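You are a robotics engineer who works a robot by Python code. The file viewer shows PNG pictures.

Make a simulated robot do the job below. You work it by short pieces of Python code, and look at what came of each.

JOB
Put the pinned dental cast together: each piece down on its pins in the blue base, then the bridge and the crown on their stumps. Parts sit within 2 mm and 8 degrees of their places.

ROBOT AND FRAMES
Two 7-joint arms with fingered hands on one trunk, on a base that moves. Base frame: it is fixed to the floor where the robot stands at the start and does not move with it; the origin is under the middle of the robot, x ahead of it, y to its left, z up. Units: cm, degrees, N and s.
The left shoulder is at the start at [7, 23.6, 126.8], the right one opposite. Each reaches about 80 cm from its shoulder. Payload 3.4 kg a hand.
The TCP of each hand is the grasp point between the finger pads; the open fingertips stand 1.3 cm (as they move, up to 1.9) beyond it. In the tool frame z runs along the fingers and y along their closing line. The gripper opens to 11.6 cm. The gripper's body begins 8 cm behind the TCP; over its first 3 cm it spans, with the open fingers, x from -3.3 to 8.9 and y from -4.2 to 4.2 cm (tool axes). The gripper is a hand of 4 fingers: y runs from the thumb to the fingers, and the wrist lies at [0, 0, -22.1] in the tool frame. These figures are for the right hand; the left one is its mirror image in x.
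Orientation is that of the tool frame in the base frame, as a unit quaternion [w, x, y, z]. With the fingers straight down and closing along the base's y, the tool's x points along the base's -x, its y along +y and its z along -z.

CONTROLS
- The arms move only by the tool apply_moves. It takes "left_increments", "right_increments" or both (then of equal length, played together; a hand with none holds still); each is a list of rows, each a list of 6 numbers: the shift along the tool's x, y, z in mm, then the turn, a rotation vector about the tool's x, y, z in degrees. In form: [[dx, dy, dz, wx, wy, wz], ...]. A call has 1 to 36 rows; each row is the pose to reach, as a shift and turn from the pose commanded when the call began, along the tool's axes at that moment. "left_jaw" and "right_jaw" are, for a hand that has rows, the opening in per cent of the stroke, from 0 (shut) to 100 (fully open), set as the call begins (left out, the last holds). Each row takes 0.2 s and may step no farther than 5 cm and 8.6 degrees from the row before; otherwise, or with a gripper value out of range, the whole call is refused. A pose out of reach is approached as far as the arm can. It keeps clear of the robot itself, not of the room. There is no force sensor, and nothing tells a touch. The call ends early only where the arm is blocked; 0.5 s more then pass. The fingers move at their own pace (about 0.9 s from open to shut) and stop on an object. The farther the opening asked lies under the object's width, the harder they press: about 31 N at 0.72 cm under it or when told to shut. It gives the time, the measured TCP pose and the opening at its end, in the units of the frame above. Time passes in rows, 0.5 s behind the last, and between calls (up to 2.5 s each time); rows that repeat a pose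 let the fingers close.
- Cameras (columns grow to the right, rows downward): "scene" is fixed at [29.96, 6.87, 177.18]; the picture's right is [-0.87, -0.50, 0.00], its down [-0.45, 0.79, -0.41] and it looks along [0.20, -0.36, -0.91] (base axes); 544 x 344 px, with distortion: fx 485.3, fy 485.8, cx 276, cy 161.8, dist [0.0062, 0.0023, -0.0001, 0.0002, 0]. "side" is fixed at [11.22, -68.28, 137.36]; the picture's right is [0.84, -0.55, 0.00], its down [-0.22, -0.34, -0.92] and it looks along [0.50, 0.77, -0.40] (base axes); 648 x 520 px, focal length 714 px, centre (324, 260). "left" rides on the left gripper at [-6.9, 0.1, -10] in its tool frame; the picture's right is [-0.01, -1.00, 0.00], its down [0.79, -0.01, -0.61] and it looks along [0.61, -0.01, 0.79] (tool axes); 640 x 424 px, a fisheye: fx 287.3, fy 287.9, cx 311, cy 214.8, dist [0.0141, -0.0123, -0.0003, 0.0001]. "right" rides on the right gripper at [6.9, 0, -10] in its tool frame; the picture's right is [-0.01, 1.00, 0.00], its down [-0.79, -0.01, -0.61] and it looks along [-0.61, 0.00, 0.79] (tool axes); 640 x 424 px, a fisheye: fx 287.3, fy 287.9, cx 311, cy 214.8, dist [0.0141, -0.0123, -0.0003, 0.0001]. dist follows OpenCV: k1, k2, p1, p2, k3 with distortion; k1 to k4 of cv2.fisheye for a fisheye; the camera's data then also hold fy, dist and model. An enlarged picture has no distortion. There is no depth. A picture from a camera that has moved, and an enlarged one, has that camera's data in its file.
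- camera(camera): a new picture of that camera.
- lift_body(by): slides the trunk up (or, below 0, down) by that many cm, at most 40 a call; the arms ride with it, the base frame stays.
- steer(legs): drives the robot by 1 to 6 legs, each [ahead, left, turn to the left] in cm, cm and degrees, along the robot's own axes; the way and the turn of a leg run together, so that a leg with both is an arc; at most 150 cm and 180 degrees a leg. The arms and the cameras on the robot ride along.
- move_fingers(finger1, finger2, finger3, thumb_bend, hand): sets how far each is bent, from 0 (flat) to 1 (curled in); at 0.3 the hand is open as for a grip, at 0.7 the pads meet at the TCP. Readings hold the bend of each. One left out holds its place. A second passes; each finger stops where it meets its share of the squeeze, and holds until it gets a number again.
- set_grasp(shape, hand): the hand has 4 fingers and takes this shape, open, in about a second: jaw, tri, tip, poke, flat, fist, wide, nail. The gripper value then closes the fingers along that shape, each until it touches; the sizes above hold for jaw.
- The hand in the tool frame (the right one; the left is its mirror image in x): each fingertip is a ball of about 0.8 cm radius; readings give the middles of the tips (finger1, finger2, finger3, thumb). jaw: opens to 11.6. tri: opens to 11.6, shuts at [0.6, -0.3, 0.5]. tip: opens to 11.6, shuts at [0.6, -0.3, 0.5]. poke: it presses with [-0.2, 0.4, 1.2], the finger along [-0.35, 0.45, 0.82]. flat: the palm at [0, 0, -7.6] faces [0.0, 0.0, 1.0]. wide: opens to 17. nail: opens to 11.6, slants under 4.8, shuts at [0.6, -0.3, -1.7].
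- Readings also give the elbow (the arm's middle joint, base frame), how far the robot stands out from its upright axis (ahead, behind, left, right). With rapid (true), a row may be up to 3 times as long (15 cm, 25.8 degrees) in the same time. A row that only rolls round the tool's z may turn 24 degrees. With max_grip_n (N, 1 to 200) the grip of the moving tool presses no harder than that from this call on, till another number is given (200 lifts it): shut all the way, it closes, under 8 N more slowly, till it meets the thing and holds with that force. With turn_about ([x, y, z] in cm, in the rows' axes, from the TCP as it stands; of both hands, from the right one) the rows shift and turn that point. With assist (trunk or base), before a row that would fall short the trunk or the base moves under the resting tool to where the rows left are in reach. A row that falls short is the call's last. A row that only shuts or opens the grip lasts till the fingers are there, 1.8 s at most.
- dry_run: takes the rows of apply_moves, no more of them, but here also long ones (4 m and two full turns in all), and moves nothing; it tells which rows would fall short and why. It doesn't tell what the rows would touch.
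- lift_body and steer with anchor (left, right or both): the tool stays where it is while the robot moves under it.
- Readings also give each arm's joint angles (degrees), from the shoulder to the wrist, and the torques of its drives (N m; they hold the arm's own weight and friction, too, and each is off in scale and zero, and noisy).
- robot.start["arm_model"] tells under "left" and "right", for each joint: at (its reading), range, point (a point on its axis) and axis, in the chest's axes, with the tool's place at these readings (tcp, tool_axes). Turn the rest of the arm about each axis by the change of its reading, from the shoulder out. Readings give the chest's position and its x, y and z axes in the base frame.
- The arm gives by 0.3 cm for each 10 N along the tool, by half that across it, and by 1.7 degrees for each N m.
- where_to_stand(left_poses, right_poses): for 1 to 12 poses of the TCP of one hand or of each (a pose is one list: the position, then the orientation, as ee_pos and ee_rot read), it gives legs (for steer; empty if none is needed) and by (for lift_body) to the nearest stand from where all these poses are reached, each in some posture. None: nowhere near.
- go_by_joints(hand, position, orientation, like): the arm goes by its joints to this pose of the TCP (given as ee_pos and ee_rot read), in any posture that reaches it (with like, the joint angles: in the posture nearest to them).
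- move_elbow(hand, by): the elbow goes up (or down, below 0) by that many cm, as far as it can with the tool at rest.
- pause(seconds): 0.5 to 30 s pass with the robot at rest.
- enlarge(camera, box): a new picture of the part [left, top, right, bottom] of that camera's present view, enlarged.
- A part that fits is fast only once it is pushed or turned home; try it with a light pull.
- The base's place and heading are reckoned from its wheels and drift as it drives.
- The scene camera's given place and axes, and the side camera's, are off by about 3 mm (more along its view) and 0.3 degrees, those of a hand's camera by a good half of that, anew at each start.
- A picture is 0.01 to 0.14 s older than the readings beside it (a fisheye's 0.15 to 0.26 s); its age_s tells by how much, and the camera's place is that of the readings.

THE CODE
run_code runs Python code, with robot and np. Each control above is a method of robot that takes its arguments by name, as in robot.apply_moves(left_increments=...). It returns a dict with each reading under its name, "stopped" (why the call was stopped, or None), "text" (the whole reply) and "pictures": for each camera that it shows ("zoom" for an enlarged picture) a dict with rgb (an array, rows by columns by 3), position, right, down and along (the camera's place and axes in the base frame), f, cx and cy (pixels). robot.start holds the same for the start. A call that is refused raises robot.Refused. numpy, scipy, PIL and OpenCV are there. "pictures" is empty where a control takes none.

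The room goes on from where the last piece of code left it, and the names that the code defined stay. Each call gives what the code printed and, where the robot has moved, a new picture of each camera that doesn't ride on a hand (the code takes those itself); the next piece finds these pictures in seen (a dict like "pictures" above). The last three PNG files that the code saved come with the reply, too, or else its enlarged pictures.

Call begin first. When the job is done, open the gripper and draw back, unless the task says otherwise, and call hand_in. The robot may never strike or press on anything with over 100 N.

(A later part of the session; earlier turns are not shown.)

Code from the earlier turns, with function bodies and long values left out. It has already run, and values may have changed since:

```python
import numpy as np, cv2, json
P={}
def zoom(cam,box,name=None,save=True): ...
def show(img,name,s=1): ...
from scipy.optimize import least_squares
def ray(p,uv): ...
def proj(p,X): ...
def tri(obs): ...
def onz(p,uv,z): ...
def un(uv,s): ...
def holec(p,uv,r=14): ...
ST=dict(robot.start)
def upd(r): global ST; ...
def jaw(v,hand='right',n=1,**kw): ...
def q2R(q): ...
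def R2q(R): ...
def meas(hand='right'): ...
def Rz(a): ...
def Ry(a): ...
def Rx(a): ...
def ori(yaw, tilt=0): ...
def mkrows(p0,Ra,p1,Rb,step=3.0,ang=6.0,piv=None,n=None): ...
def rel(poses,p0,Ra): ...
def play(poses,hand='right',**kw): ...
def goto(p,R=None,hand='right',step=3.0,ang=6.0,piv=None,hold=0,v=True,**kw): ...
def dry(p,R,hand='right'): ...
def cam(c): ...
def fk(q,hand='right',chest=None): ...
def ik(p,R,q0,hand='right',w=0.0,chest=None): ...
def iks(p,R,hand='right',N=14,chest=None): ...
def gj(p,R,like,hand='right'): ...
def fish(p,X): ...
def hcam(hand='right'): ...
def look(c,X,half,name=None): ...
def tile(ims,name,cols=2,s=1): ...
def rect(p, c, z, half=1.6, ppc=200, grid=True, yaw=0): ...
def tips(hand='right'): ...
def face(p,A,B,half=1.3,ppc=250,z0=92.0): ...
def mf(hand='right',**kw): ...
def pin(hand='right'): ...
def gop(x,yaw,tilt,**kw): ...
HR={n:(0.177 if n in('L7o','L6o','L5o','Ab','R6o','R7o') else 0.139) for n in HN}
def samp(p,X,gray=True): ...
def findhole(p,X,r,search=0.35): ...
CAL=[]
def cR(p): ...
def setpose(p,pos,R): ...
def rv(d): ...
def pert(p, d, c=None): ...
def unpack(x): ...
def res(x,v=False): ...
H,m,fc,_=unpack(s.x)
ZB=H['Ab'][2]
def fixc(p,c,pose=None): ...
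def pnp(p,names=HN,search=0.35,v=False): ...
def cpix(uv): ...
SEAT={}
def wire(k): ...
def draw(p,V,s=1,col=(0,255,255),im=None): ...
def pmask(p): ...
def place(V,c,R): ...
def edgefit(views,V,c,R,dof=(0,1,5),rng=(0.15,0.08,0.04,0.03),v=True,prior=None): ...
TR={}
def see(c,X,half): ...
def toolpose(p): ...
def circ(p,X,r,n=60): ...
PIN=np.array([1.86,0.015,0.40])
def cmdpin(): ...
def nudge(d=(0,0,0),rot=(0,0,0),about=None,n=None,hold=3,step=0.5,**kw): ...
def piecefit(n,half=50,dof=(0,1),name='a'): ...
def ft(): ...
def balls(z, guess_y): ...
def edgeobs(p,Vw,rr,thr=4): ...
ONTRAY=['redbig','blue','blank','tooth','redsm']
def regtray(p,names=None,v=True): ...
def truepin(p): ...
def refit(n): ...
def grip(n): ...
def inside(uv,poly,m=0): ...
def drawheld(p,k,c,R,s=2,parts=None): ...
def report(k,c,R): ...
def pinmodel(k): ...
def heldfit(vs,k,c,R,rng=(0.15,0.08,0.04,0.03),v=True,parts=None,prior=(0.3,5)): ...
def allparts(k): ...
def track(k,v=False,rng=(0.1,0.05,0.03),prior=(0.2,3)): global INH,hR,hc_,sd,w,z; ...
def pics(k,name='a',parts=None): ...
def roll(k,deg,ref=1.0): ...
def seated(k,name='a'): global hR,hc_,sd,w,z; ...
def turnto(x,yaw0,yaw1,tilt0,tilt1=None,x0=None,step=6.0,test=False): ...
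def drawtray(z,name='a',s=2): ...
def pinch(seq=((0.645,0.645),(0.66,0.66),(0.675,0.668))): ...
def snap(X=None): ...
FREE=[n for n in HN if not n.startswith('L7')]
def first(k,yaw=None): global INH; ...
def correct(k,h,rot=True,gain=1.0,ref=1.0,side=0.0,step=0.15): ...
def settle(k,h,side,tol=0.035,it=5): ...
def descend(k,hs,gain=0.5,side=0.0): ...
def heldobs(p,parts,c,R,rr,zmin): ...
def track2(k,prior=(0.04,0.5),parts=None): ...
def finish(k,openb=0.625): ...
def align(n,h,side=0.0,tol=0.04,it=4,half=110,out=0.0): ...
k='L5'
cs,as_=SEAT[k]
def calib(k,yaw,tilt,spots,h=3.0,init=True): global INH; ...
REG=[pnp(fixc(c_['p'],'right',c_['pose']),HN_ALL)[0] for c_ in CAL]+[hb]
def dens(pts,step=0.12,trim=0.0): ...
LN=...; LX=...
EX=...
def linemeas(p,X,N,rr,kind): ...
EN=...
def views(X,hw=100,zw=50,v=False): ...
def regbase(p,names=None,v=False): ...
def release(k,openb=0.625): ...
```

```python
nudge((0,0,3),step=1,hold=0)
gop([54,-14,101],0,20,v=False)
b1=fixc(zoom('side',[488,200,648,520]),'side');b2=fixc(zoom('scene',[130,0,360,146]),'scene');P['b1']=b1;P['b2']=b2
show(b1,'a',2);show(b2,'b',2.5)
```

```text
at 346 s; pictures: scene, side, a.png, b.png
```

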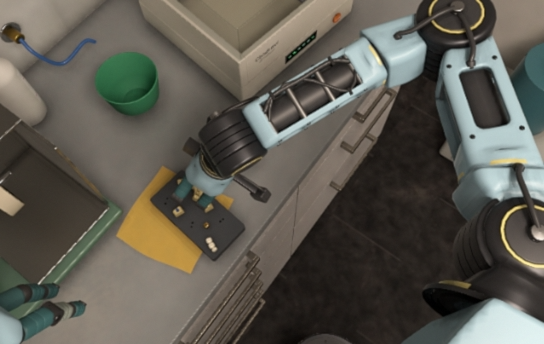

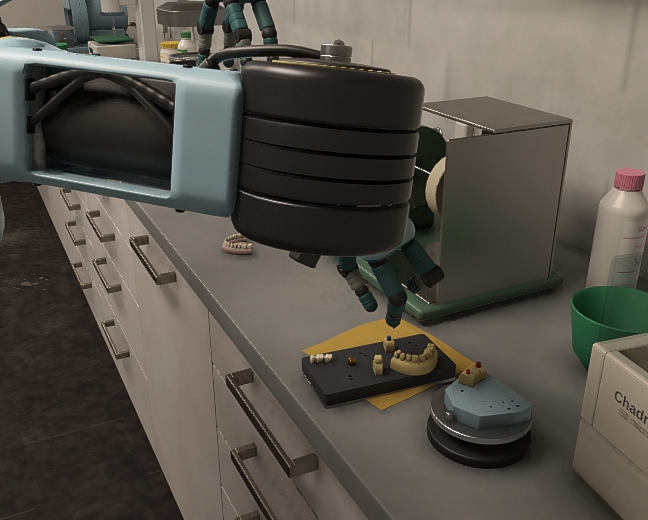

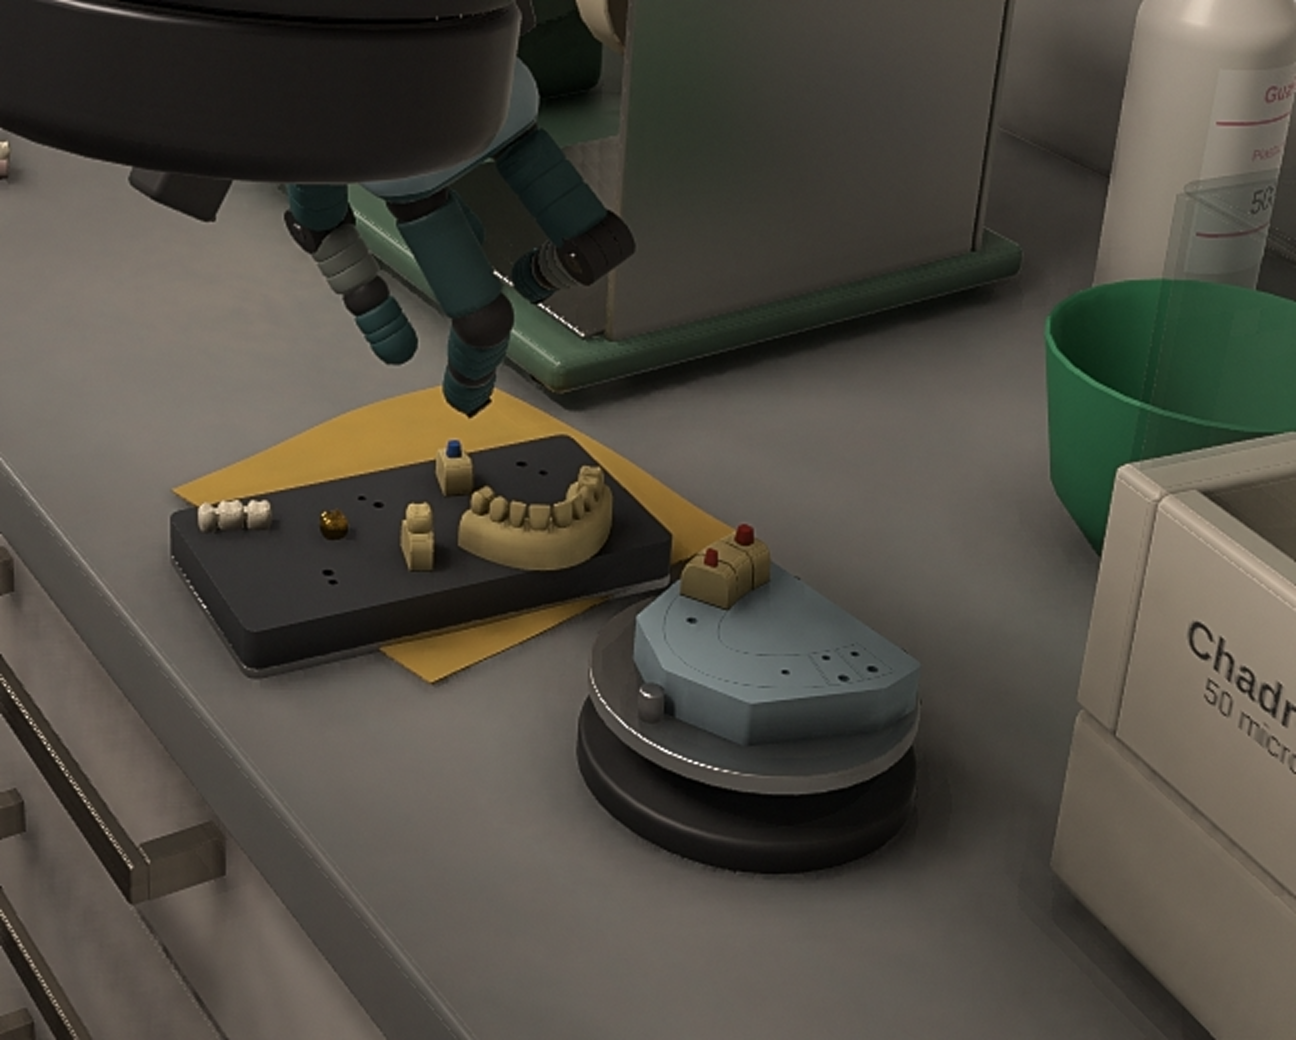

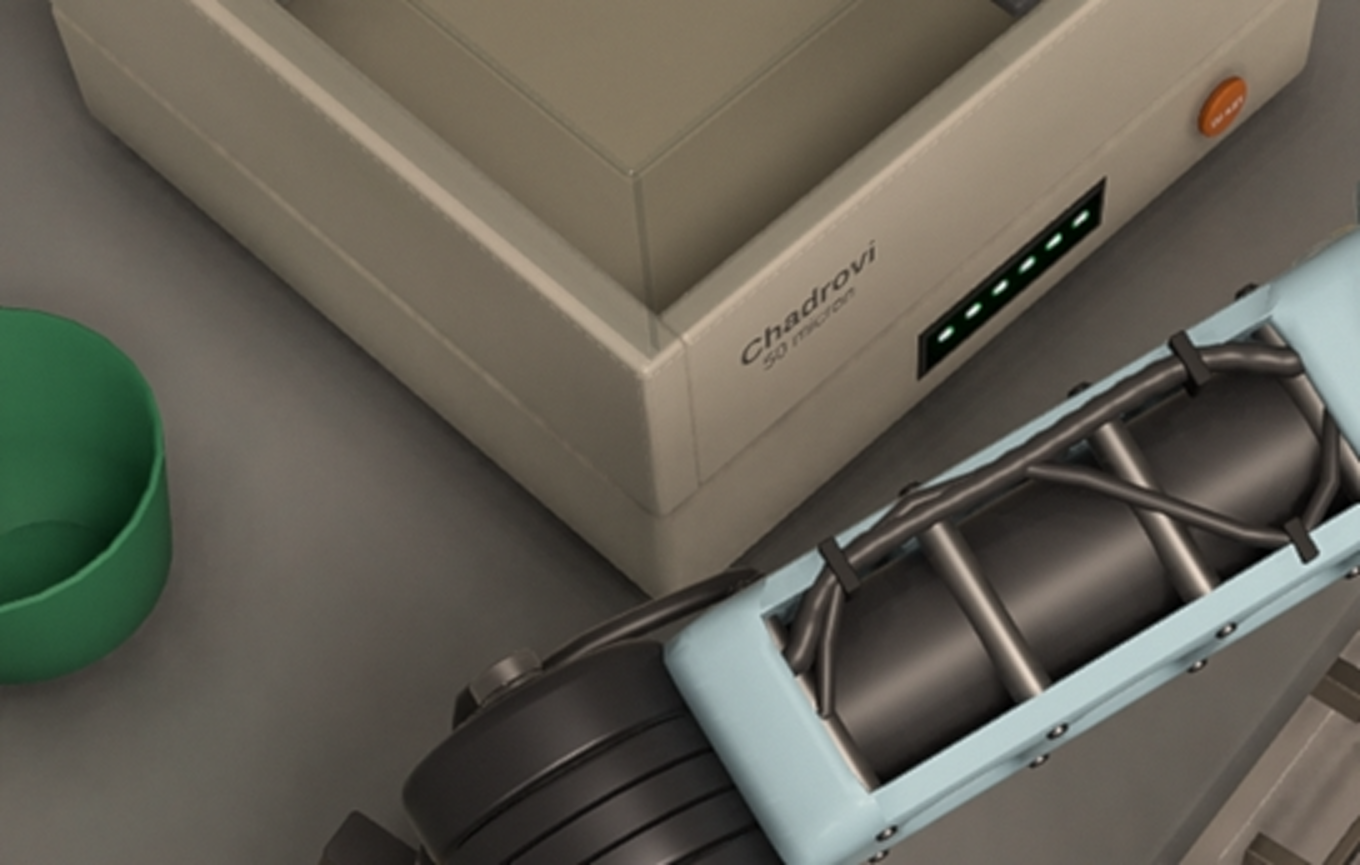

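```python
A,e=tri([(b1,un((1120,468),2)),(b2,un((646,374),2.5))]);print('rim corner',A,e)
G,e=tri([(b1,un((1184,184),2)),(b2,un((633,174),2.5))]);print('glass corner',G,e)
F1=onz(b2,un((1080,0),2.5),A[2]);F2=onz(b2,un((235,0),2.5),A[2]);print(F1,F2)
uF=(F1-A)/np.linalg.norm(F1-A);uS=(F2-A)/np.linalg.norm(F2-A)
def boxdist(X):
    d=X-A;d[2]=0;a=d@uF;b=d@uS;return np.hypot(max(-a,0),max(-b,0)) if (a<0 or b<0) else -min(a,b)
HP={'f3 knuckle':([-1.9,-6.4,-4.9],1.3),'thumb knuckle':([1.9,-4.7,-3.7],1.2),'f3 tip':([-1.9,-1.9,-1.7],0.9),'palm':([-3.3,-4.2,-8.5],0.3),'back box':([-6,-2,-13],2.0),'wrist':([0,0,-22.1],6.5)}
for kk in('R7','R6'):
    cs,a=SEAT[kk]
    for tilt in(20,25,30):
        R=ori(a+90,tilt);tp=cs+[0,0,1.2]-R@PIN
        print(kk,tilt,{n:round(boxdist(tp+R@np.array(x))-r,2) for n,(x,r) in HP.items()})
```

```text
rim corner [ 61.587 -34.983 104.894] [0.021, 0.021]
glass corner [ 61.571 -35.426 113.598] [0.002, 0.002]
[ 57.104 -54.482 104.894] [ 80.841 -40.765 104.894]
R7 20 {'f3 knuckle': np.float64(-0.4), 'thumb knuckle': np.float64(3.23), 'f3 tip': np.float64(3.41), 'palm': np.float64(1.93), 'back box': np.float64(2.21), 'wrist': np.float64(4.4)}
R7 25 {'f3 knuckle': np.float64(0.15), 'thumb knuckle': np.float64(3.54), 'f3 tip': np.float64(3.43), 'palm': np.float64(2.43), 'back box': np.float64(2.45), 'wrist': np.float64(5.98)}
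R7 30 {'f3 knuckle': np.float64(0.71), 'thumb knuckle': np.float64(3.83), 'f3 tip': np.float64(3.47), 'palm': np.float64(3.1), 'back box': np.float64(3.06), 'wrist': np.float64(7.57)}
R6 20 {'f3 knuckle': np.float64(1.5), 'thumb knuckle': np.float64(4.91), 'f3 tip': np.float64(3.35), 'palm': np.float64(2.88), 'back box': np.float64(2.16), 'wrist': np.float64(5.75)}
R6 25 {'f3 knuckle': np.float64(2.05), 'thumb knuckle': np.float64(5.24), 'f3 tip': np.float64(3.49), 'palm': np.float64(3.69), 'back box': np.float64(2.94), 'wrist': np.float64(7.45)}
R6 30 {'f3 knuckle': np.float64(2.61), 'thumb knuckle': np.float64(5.55), 'f3 tip': np.float64(3.66), 'palm': np.float64(4.54), 'back box': np.float64(3.93), 'wrist': np.float64(9.13)}
at 346 s; pictures: none, as the robot has not moved
```

```python
HP2=dict(HP);HP2['f3 knuckle']=([-1.9,-4.4,-3.6],1.3);HP2['f3 tip']=([-1.9,-1.1,0.5],0.9)
cs,a=SEAT['R7']
for tilt in(25,27,30):
    R=ori(a+90,tilt);tp=cs+[0,0,1.2]-R@PIN;print(tilt,{n:round(float(boxdist(tp+R@np.array(x))-r),2) for n,(x,r) in HP2.items()})
upd(robot.set_grasp(shape='jaw',hand='right'));jaw(30,n=4)
mf(finger1=0.62,thumb_bend=0.62,finger2=0.685,finger3=0.685);upd(robot.pause(seconds=1));print(ST['right_fingertips'])
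c,a=TR['tooth'];turnto(c+[0,0,7],0,a+90-360,20,27,test=True,step=6.5)
ims=[see('side',pin()+[0,0,2],90),cam('right')];tile(ims,'a')
```

```text
25 {'f3 knuckle': 0.78, 'thumb knuckle': 3.54, 'f3 tip': 4.23, 'palm': 2.43, 'back box': 2.45, 'wrist': 5.98}
27 {'f3 knuckle': 0.88, 'thumb knuckle': 3.66, 'f3 tip': 4.23, 'palm': 2.68, 'back box': 2.66, 'wrist': 6.62}
30 {'f3 knuckle': 1.05, 'thumb knuckle': 3.83, 'f3 tip': 4.22, 'palm': 3.1, 'back box': 3.06, 'wrist': 7.57}
{'finger1': 0.62, 'thumb_bend': 0.62, 'finger2': 0.685, 'finger3': 0.685} w 2.43 [[1.89, 2.0, 0.48], [-1.9, 1.34, 0.48], [-2.01, -1.32, 0.49], [1.89, -1.9, 0.54]] [0.62, 0.67, 0.66, 0.62]
[[1.89, 2.0, 0.48], [-1.91, 1.18, 0.5], [-1.9, -1.25, 0.46], [1.89, -1.9, 0.54]]
right hand would fall short: row 29, 30, 31, 32, 33 (row 29: joint 7 at its end (1 is at the shoulder); short by 0.0 cm and 58.0 degrees; another posture of the arm reaches the last pose; with assist the robot looks for a place from which the rows are in reach)
right fingertips at the last pose, as now bent (base frame): [[54.2, -13.8, 99.0], [51.7, -11.5, 100.7], [52.8, -9.4, 100.7], [56.1, -10.4, 99.0]]
at 351 s; pictures: scene, side, a.png
```

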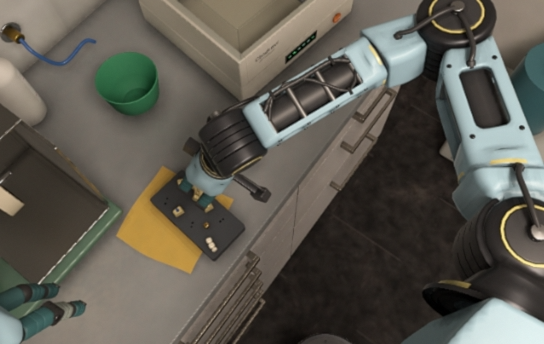

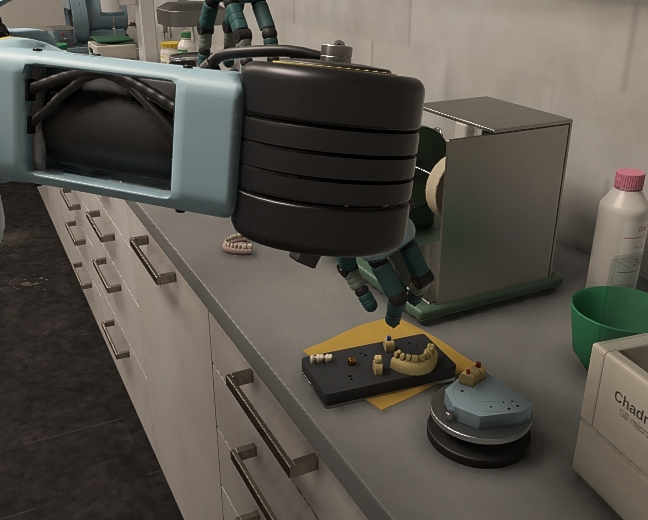

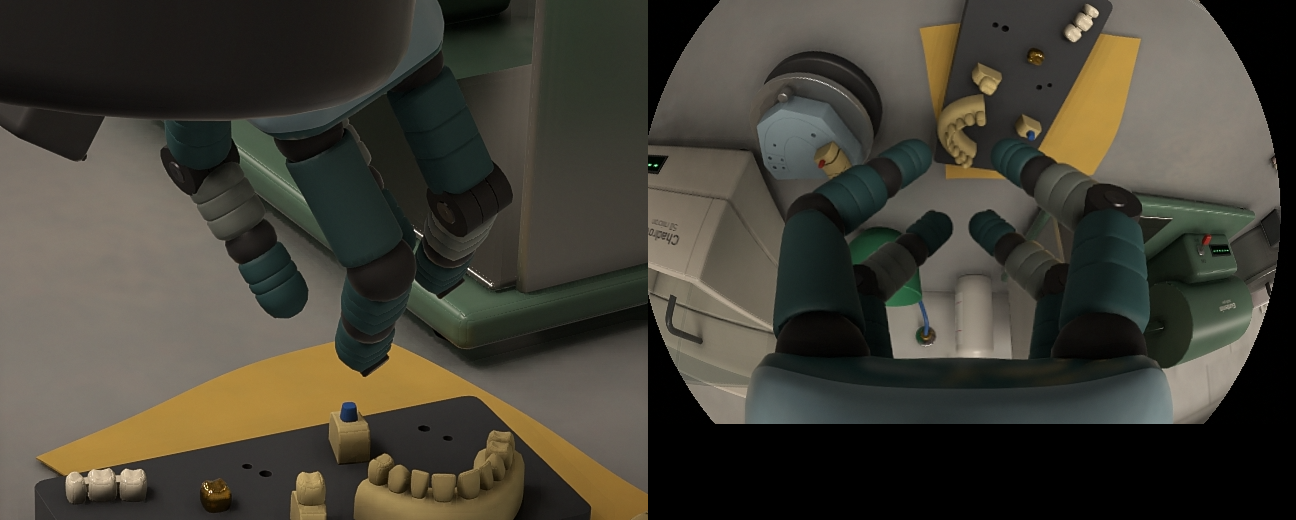

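```python
q=np.array([80.1,31.1,-86.1,81.0,92.5,-104.5,122.8])
for h in(7,1.1):
    R=ori(a+90,27);print(ik(c+[0,0,h]-R@PIN,R,q))
turnto([55,-12.2,100],0,-110,20,24)
turnto(c+[0,0,7],-110,a+90-360,24,27,test=True)
```

```text
(array([ 74.747,  42.518, -82.362,  78.905, 104.041, -96.522, 155.619]), np.float64(1.6091901957654216e-06), np.float64(16.380587716014787))
(array([ 69.268,  39.836, -83.9  ,  73.786, 100.675, -91.25 , 151.442]), np.float64(1.3739572302419714e-06), np.float64(20.55770715893621))
at [ 55.1   -12.     99.977] [85.5, 34.8, -96.5, 92.5, 80.9, -104.9, 78.1] [38.86, -28.86, 126.74]
every row is in reach
right fingertips at the last pose, as now bent (base frame): [[54.2, -13.8, 99.0], [51.7, -11.4, 100.7], [52.8, -9.4, 100.7], [56.1, -10.4, 99.0]]
at 355 s; pictures: scene, side
```

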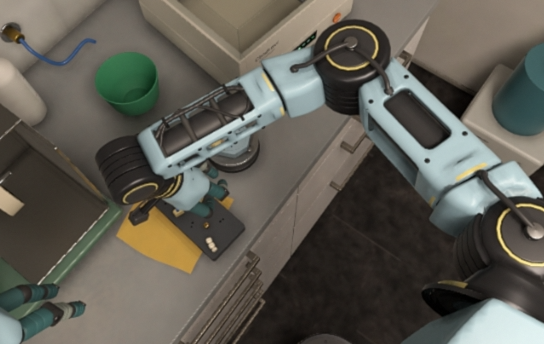

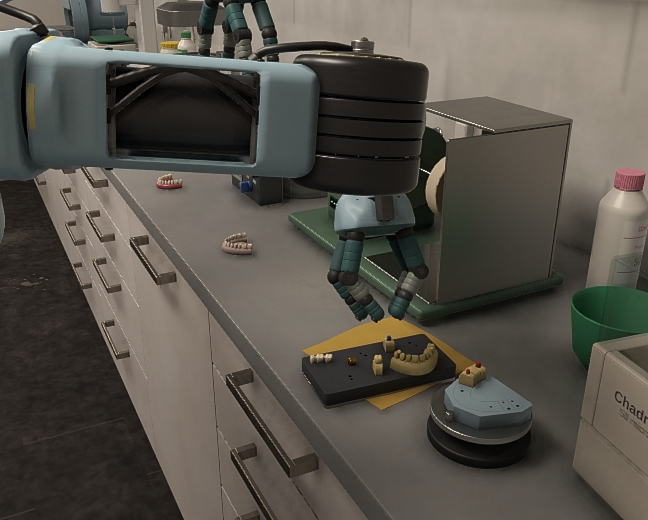

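```python
turnto(c+[0,0,7],-110,a+90-360,24,27)
gop(c+[0,0,3.0],a+90,27,hold=3,step=1.0)
z=align('tooth',3.0,it=2);drawtray(z)
show(see('side',c+[0,0,3],100),'b',1.5)
```

```text
at [ 55.331 -11.999  99.147] [80.7, 43.0, -90.7, 79.8, 109.2, -92.8, 155.2] [36.88, -32.2, 124.6]
right at [ 53.87 -11.39  96.33] err [0.01  0.043 0.078] [-0.222 -0.047  0.052] q [76.6, 41.3, -91.7, 76.9, 106.7, -89.3, 153.0]
pinch in piece frame [0.141 0.039 3.02 ] read h 3.09 tq6 -0.21
pinch in piece frame [ 0.073 -0.034  3.014] read h 2.99 tq6 -0.17
at 363 s; pictures: scene, side, a.png, b.png
```

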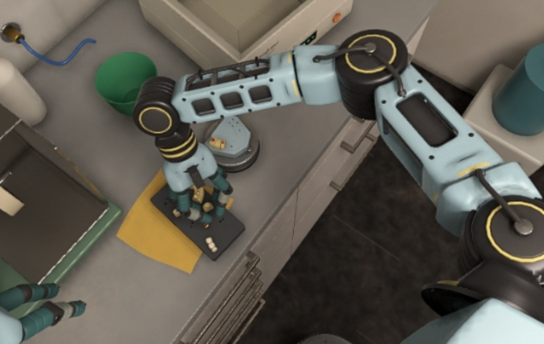

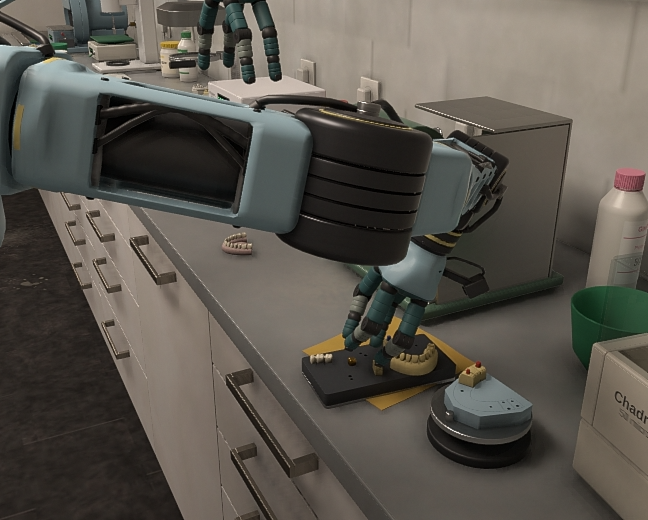

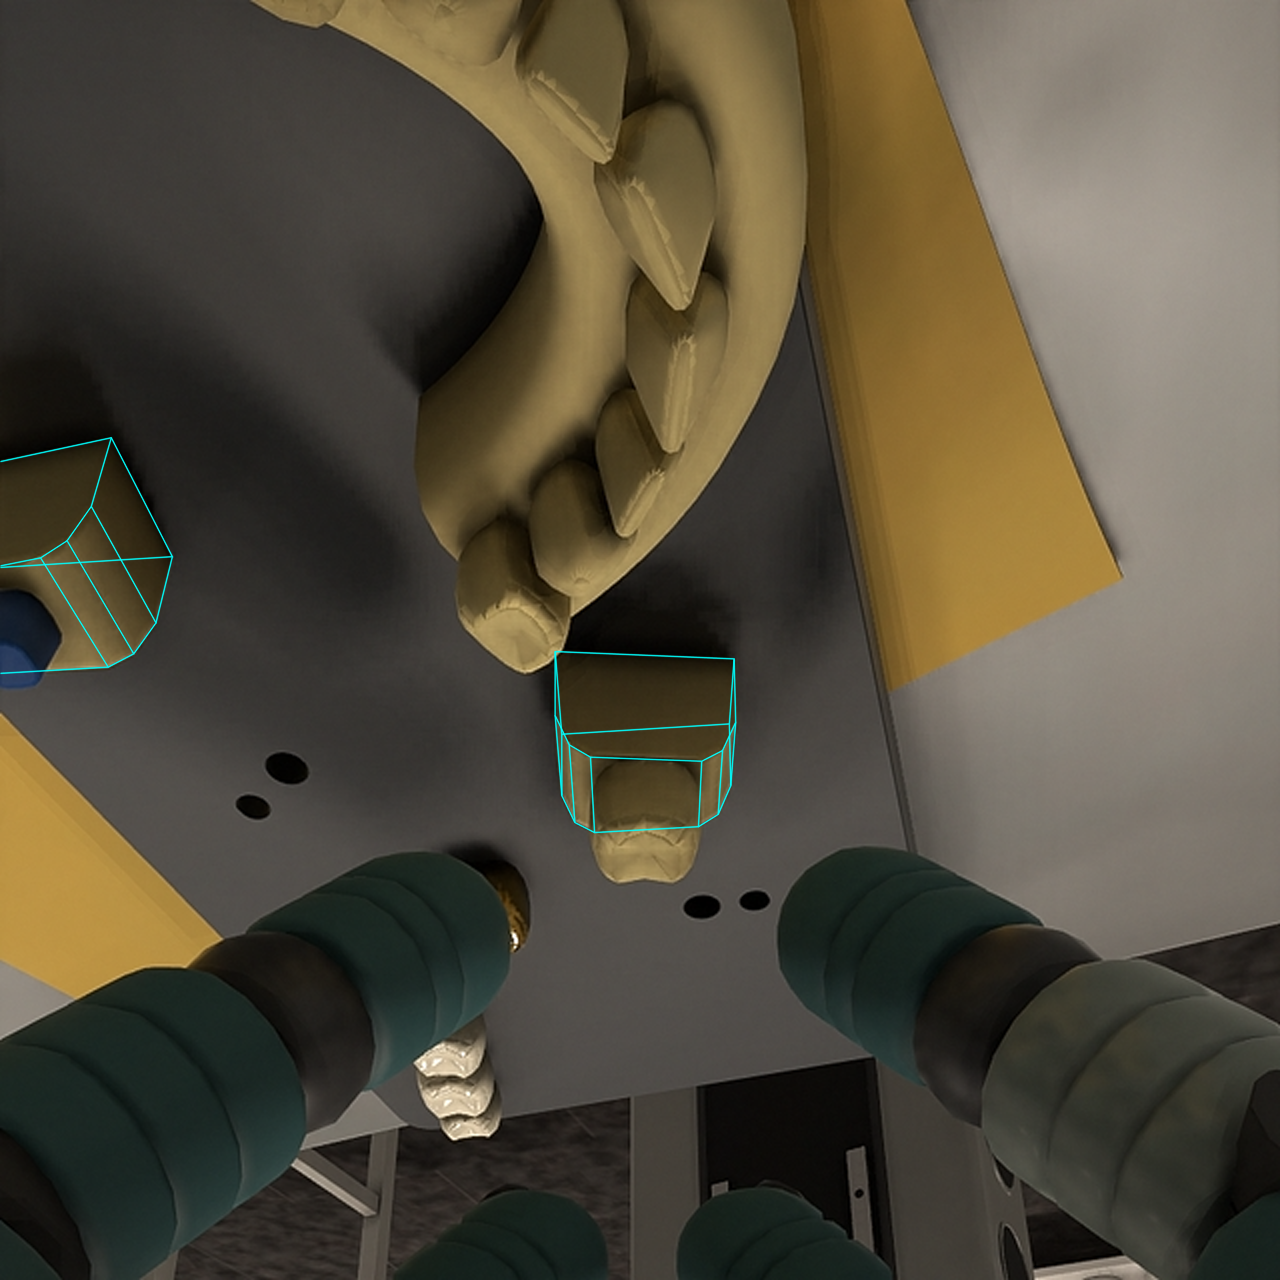

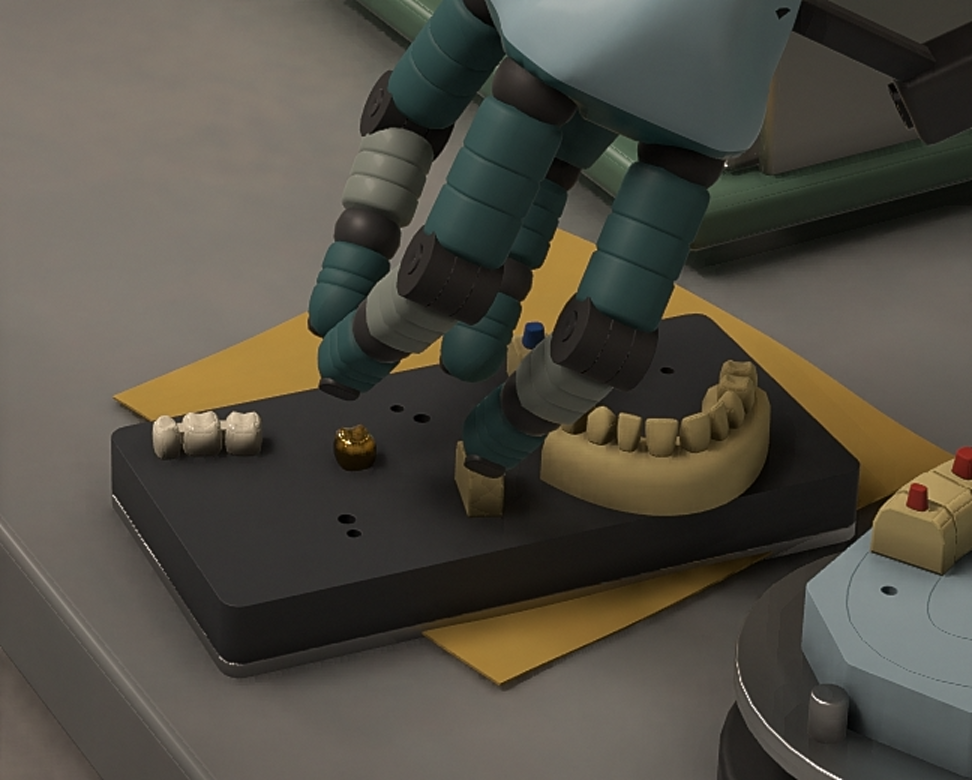

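```python
nudge((0,0,-1.6),step=0.3);z=align('tooth',1.15,half=125)
ims=snap();pinch();ims+=snap();nudge((0,0,0.4),step=0.1);ft();ims+=snap()
tile(ims[0::2]+ims[1::2],'a',3)
```

```text
pinch in piece frame [0.047 0.02  1.414] read h 1.31 tq6 -0.2
pinch in piece frame [-0.058 -0.005  1.123] read h 1.03 tq6 -0.2
pinch in piece frame [-0.014 -0.018  1.164] read h 1.07 tq6 -0.22
tips [1.9, 1.3, 0.62] [1.97, -1.42, 0.52] pin [ 55.243 -12.296  93.273] err [0.126 0.025 0.087] tq [11.92, 0.9, 4.36, 0.38, 0.19, -0.18, -0.04]
tips [1.9, 1.3, 0.62] [1.97, -1.42, 0.52] pin [ 55.203 -12.146  93.573] err [ 0.086  0.175 -0.013] tq [12.58, 0.4, 4.99, 0.42, 0.34, -0.15, -0.05]
at 374 s; pictures: scene, side, a.png
```

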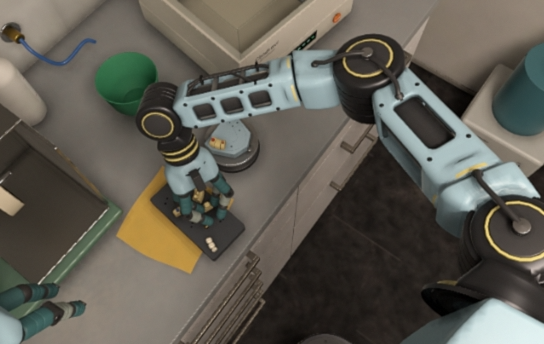

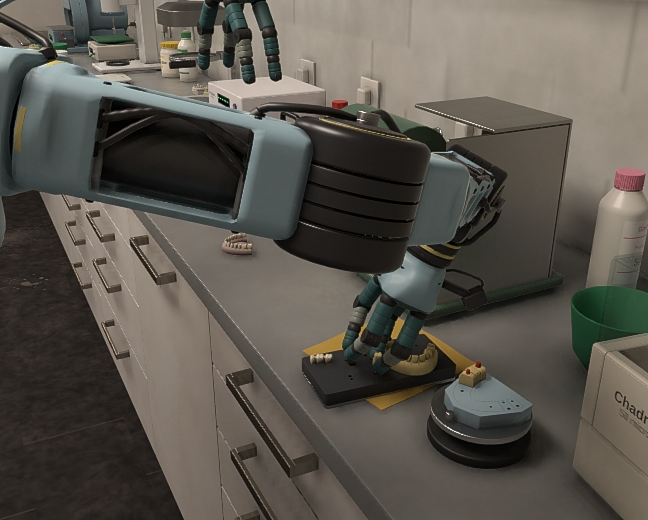

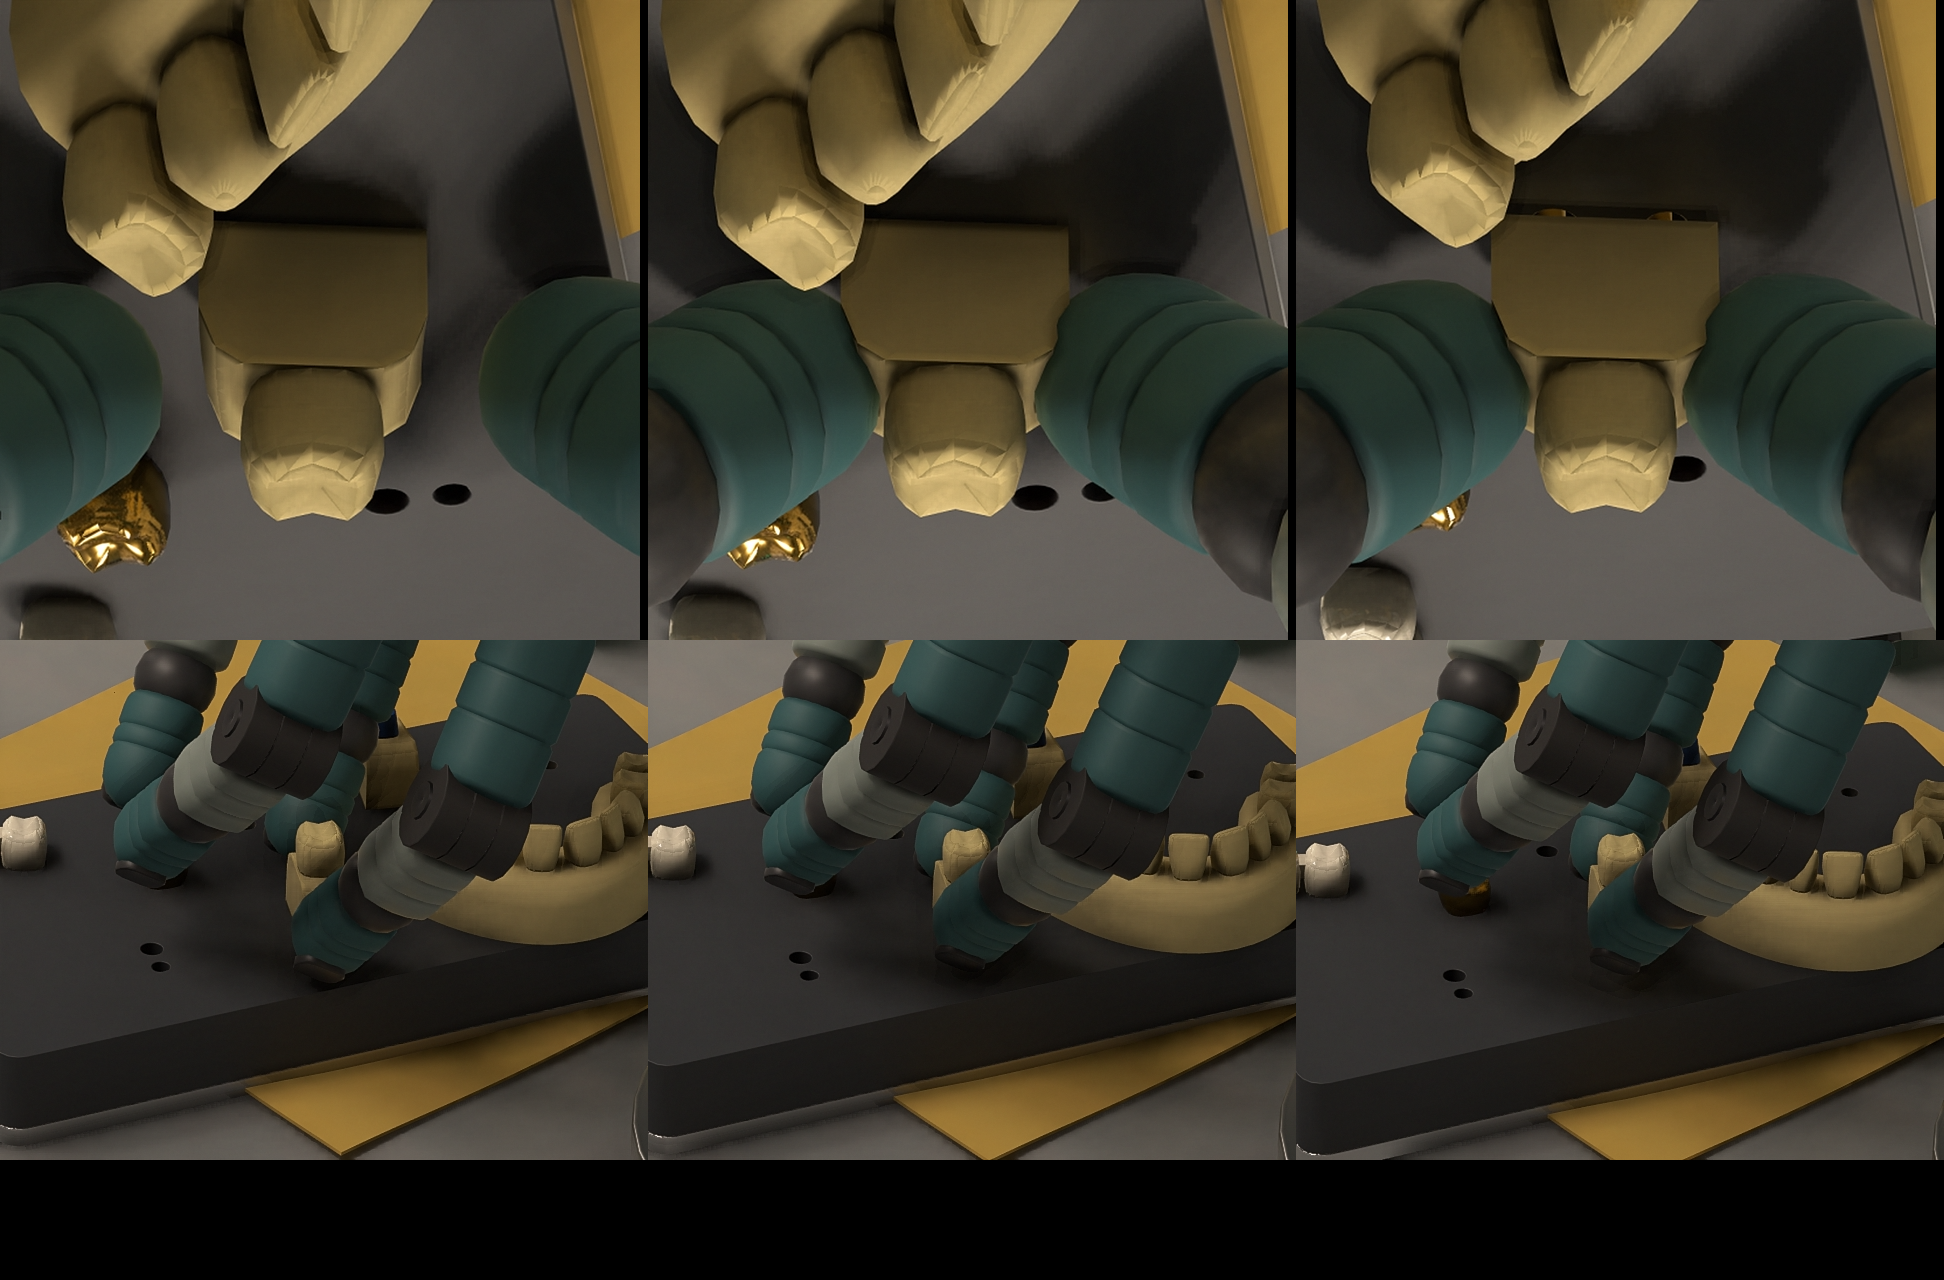

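```python
nudge((0,0,0.7),step=0.12);ims=snap();nudge((0,0,1.3),step=0.2);ft();ims+=snap()
tile(ims[0::2]+ims[1::2],'a',2)
```

```text
tips [1.9, 1.3, 0.62] [1.97, -1.42, 0.52] pin [ 55.243 -12.196  95.603] err [0.126 0.125 0.017] tq [12.57, 0.72, 5.0, 0.39, 0.3, -0.18, -0.05]
at 378 s; pictures: scene, side, a.png
```

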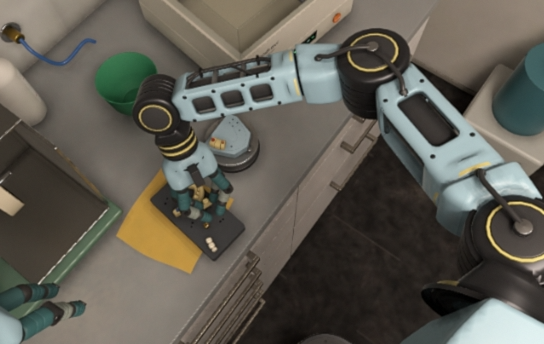

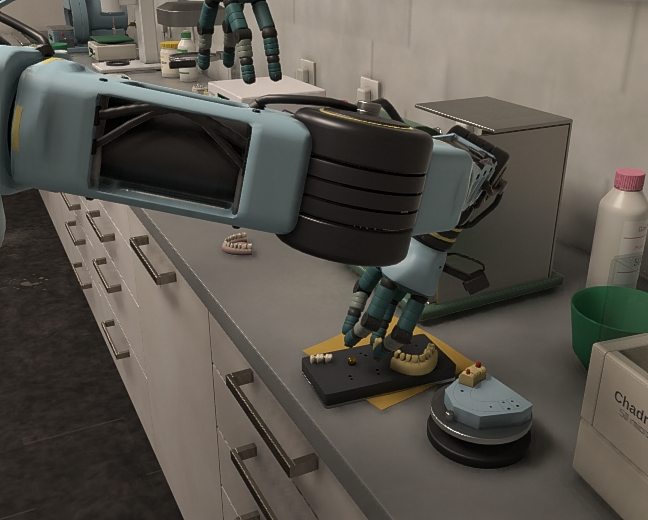

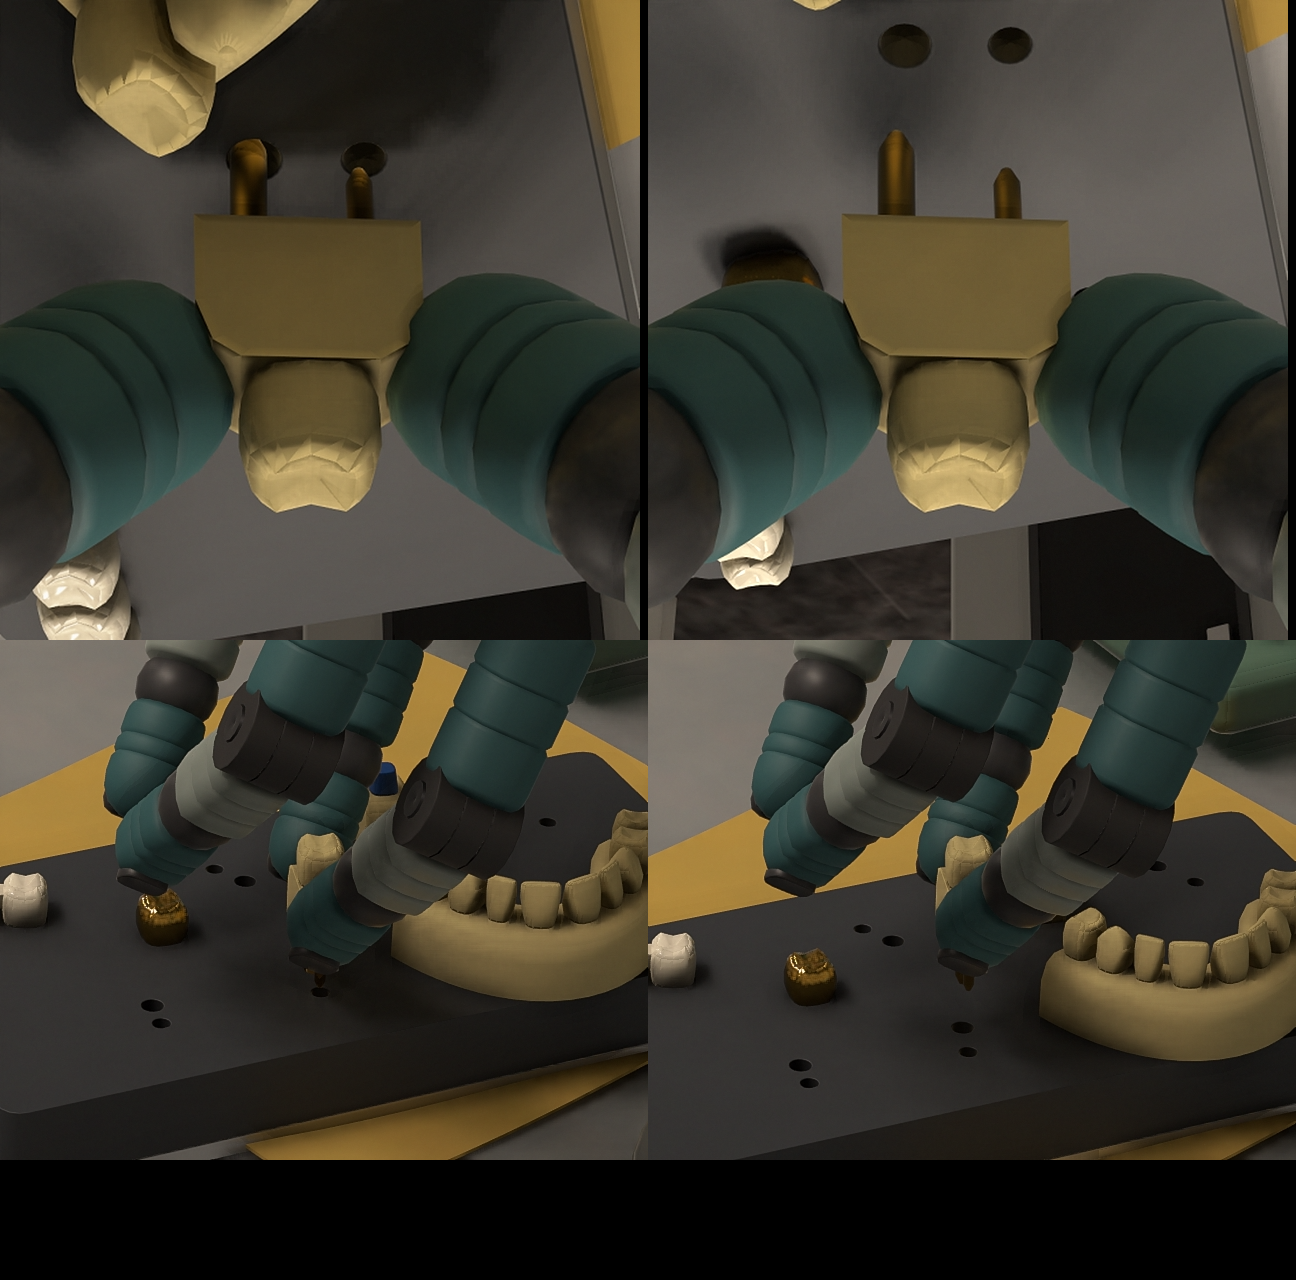

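```python
ONTRAY.remove('tooth');k='R7';cs,as_=SEAT[k];y0=TR['tooth'][1]+90-360;yaw=as_+90
nudge((0,0,3.0),step=0.6,hold=0)
turnto([55,-11.5,99],y0,-110,27,step=4);turnto([55,-12,100.3],-110,yaw,27,step=4)
gop([56,-26,100.3],yaw,27,step=1.0,v=False);print(ST['right_elbow'])
calib(k,yaw,27,[(57.0,-27.0),(57.8,-27.4),(58.6,-27.6)]);pics(k)
```

```text
at [ 55.044 -11.439  99.086] [87.2, 30.7, -101.1, 89.2, 82.6, -104.1, 78.9] [40.3, -26.97, 127.14]
at [ 55.094 -11.981 100.285] [98.5, 54.9, -113.0, 123.8, 56.7, -70.5, -2.4] [33.04, -36.42, 129.82]
[23.22, -41.91, 129.09]
slip [ 0.042  0.027 -0.127] [ 0.95  -1.81  -0.874] tq 5.3 0.16 | seat frame: bottom [-0.85  -3.271  1.623] rot [ 0.871 -1.821 -0.915] long tip [-0.807 -3.258  0.288] short tip [-0.82  -3.251  0.7  ]
heldfit [[(65, 0.002), (33, 0.002), (23, -0.002)], [(41, -0.005), (50, 0.001), (22, -0.008)]] med 0.0046
slip [ 0.002 -0.006  0.005] [ 0.105 -0.071 -0.018] tq 5.3 0.16 | seat frame: bottom [-0.847 -3.274  1.625] rot [ 0.935 -1.846 -0.938] long tip [-0.804 -3.26   0.29 ] short tip [-0.818 -3.252  0.701]
heldfit [[(58, 0.002), (37, 0.003), (23, 0.0)], [(49, -0.003), (50, 0.001), (23, -0.003)]] med 0.0035
slip [ 0.001  0.005 -0.007] [-0.159  0.095 -0.199] tq 5.4 0.16 | seat frame: bottom [-0.6   -2.451  1.624] rot [ 0.775 -1.77  -1.138] long tip [-0.559 -2.442  0.288] short tip [-0.572 -2.43   0.701]
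heldfit [[(62, 0.002), (36, 0.002), (23, -0.001)], [(50, -0.003), (49, 0.001), (23, -0.004)]] med 0.0042
slip [-0.     0.002 -0.005] [ 0.099  0.092 -0.058] tq 5.42 0.16 | seat frame: bottom [-0.568 -1.608  1.619] rot [ 0.918 -1.659 -1.2  ] long tip [-0.529 -1.596  0.283] short tip [-0.541 -1.585  0.697]
at 401 s; pictures: scene, side, a.png
```

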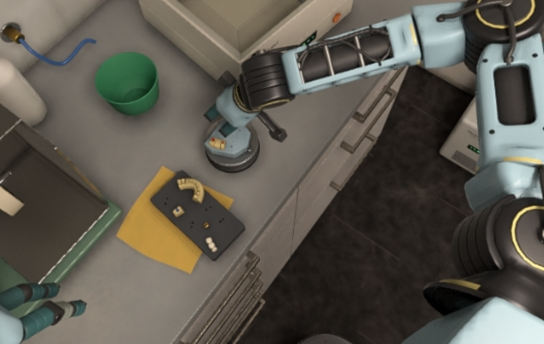

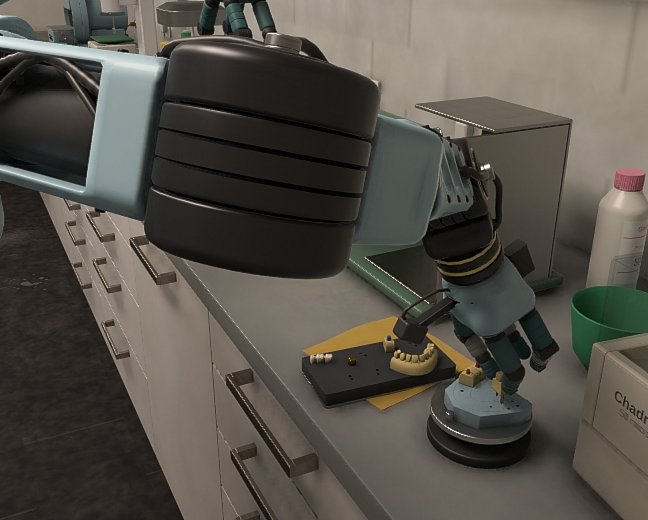

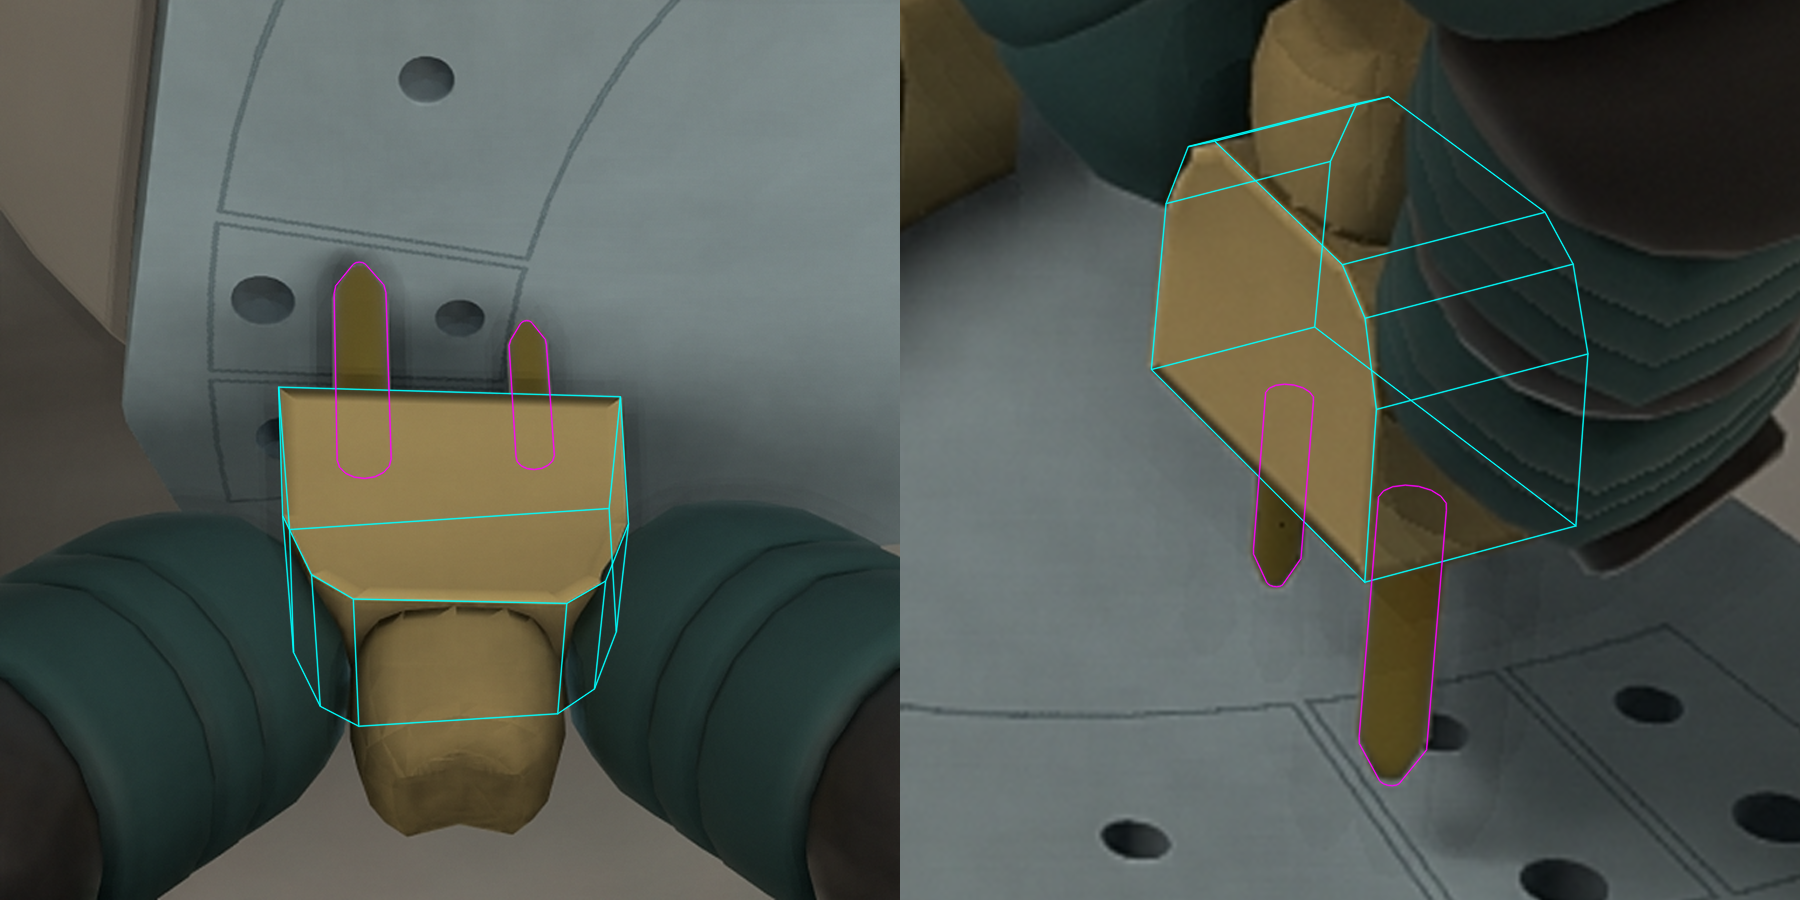

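```python
correct(k,1.75,side=-0.5,step=0.3);track2(k)
correct(k,1.6,side=0.0,step=0.15);track2(k)
print(settle(k,1.5,0.0));pics(k)
tp,tR=toolpose(z);print({n:round(float(boxdist(tp+tR@np.array(x))-r),2) for n,(x,r) in HP2.items()})
tile([see('side',[61.5,-33,101],70),cam('right')],'b')
```

```text
slip [-0.    0.01 -0.01] [-0.1  0.2  0. ] tq 5.5 0.21 | seat frame: bottom [ 0.08  -0.44   1.723] rot [-0.344 -0.385  0.303] long tip [ 0.089 -0.446  0.376] short tip [ 0.086 -0.448  0.81 ]
slip [-0.   -0.   -0.01] [-0.1  0.1 -0. ] tq 5.5 0.21 | seat frame: bottom [-0.074 -0.034  1.638] rot [ 0.067  0.203 -0.123] long tip [-0.079 -0.034  0.287] short tip [-0.077 -0.032  0.73 ]
slip [-0.    0.   -0.01] [-0.1  0.1 -0.1] tq 5.55 0.22 | seat frame: bottom [-0.016 -0.043  1.536] rot [ 0.029  0.213 -0.155] long tip [-0.021 -0.043  0.184] short tip [-0.019 -0.041  0.627]
slip [-0.    0.   -0.01] [-0.1  0.1 -0.1] tq 5.57 0.22 | seat frame: bottom [-0.021  0.025  1.437] rot [ 0.074  0.205 -0.154] long tip [-0.026  0.026  0.085] short tip [-0.024  0.028  0.528]
True
{'f3 knuckle': 0.67, 'thumb knuckle': 3.48, 'f3 tip': 4.25, 'palm': 2.29, 'back box': 2.07, 'wrist': 5.94}
at 409 s; pictures: scene, side, a.png, b.png
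```

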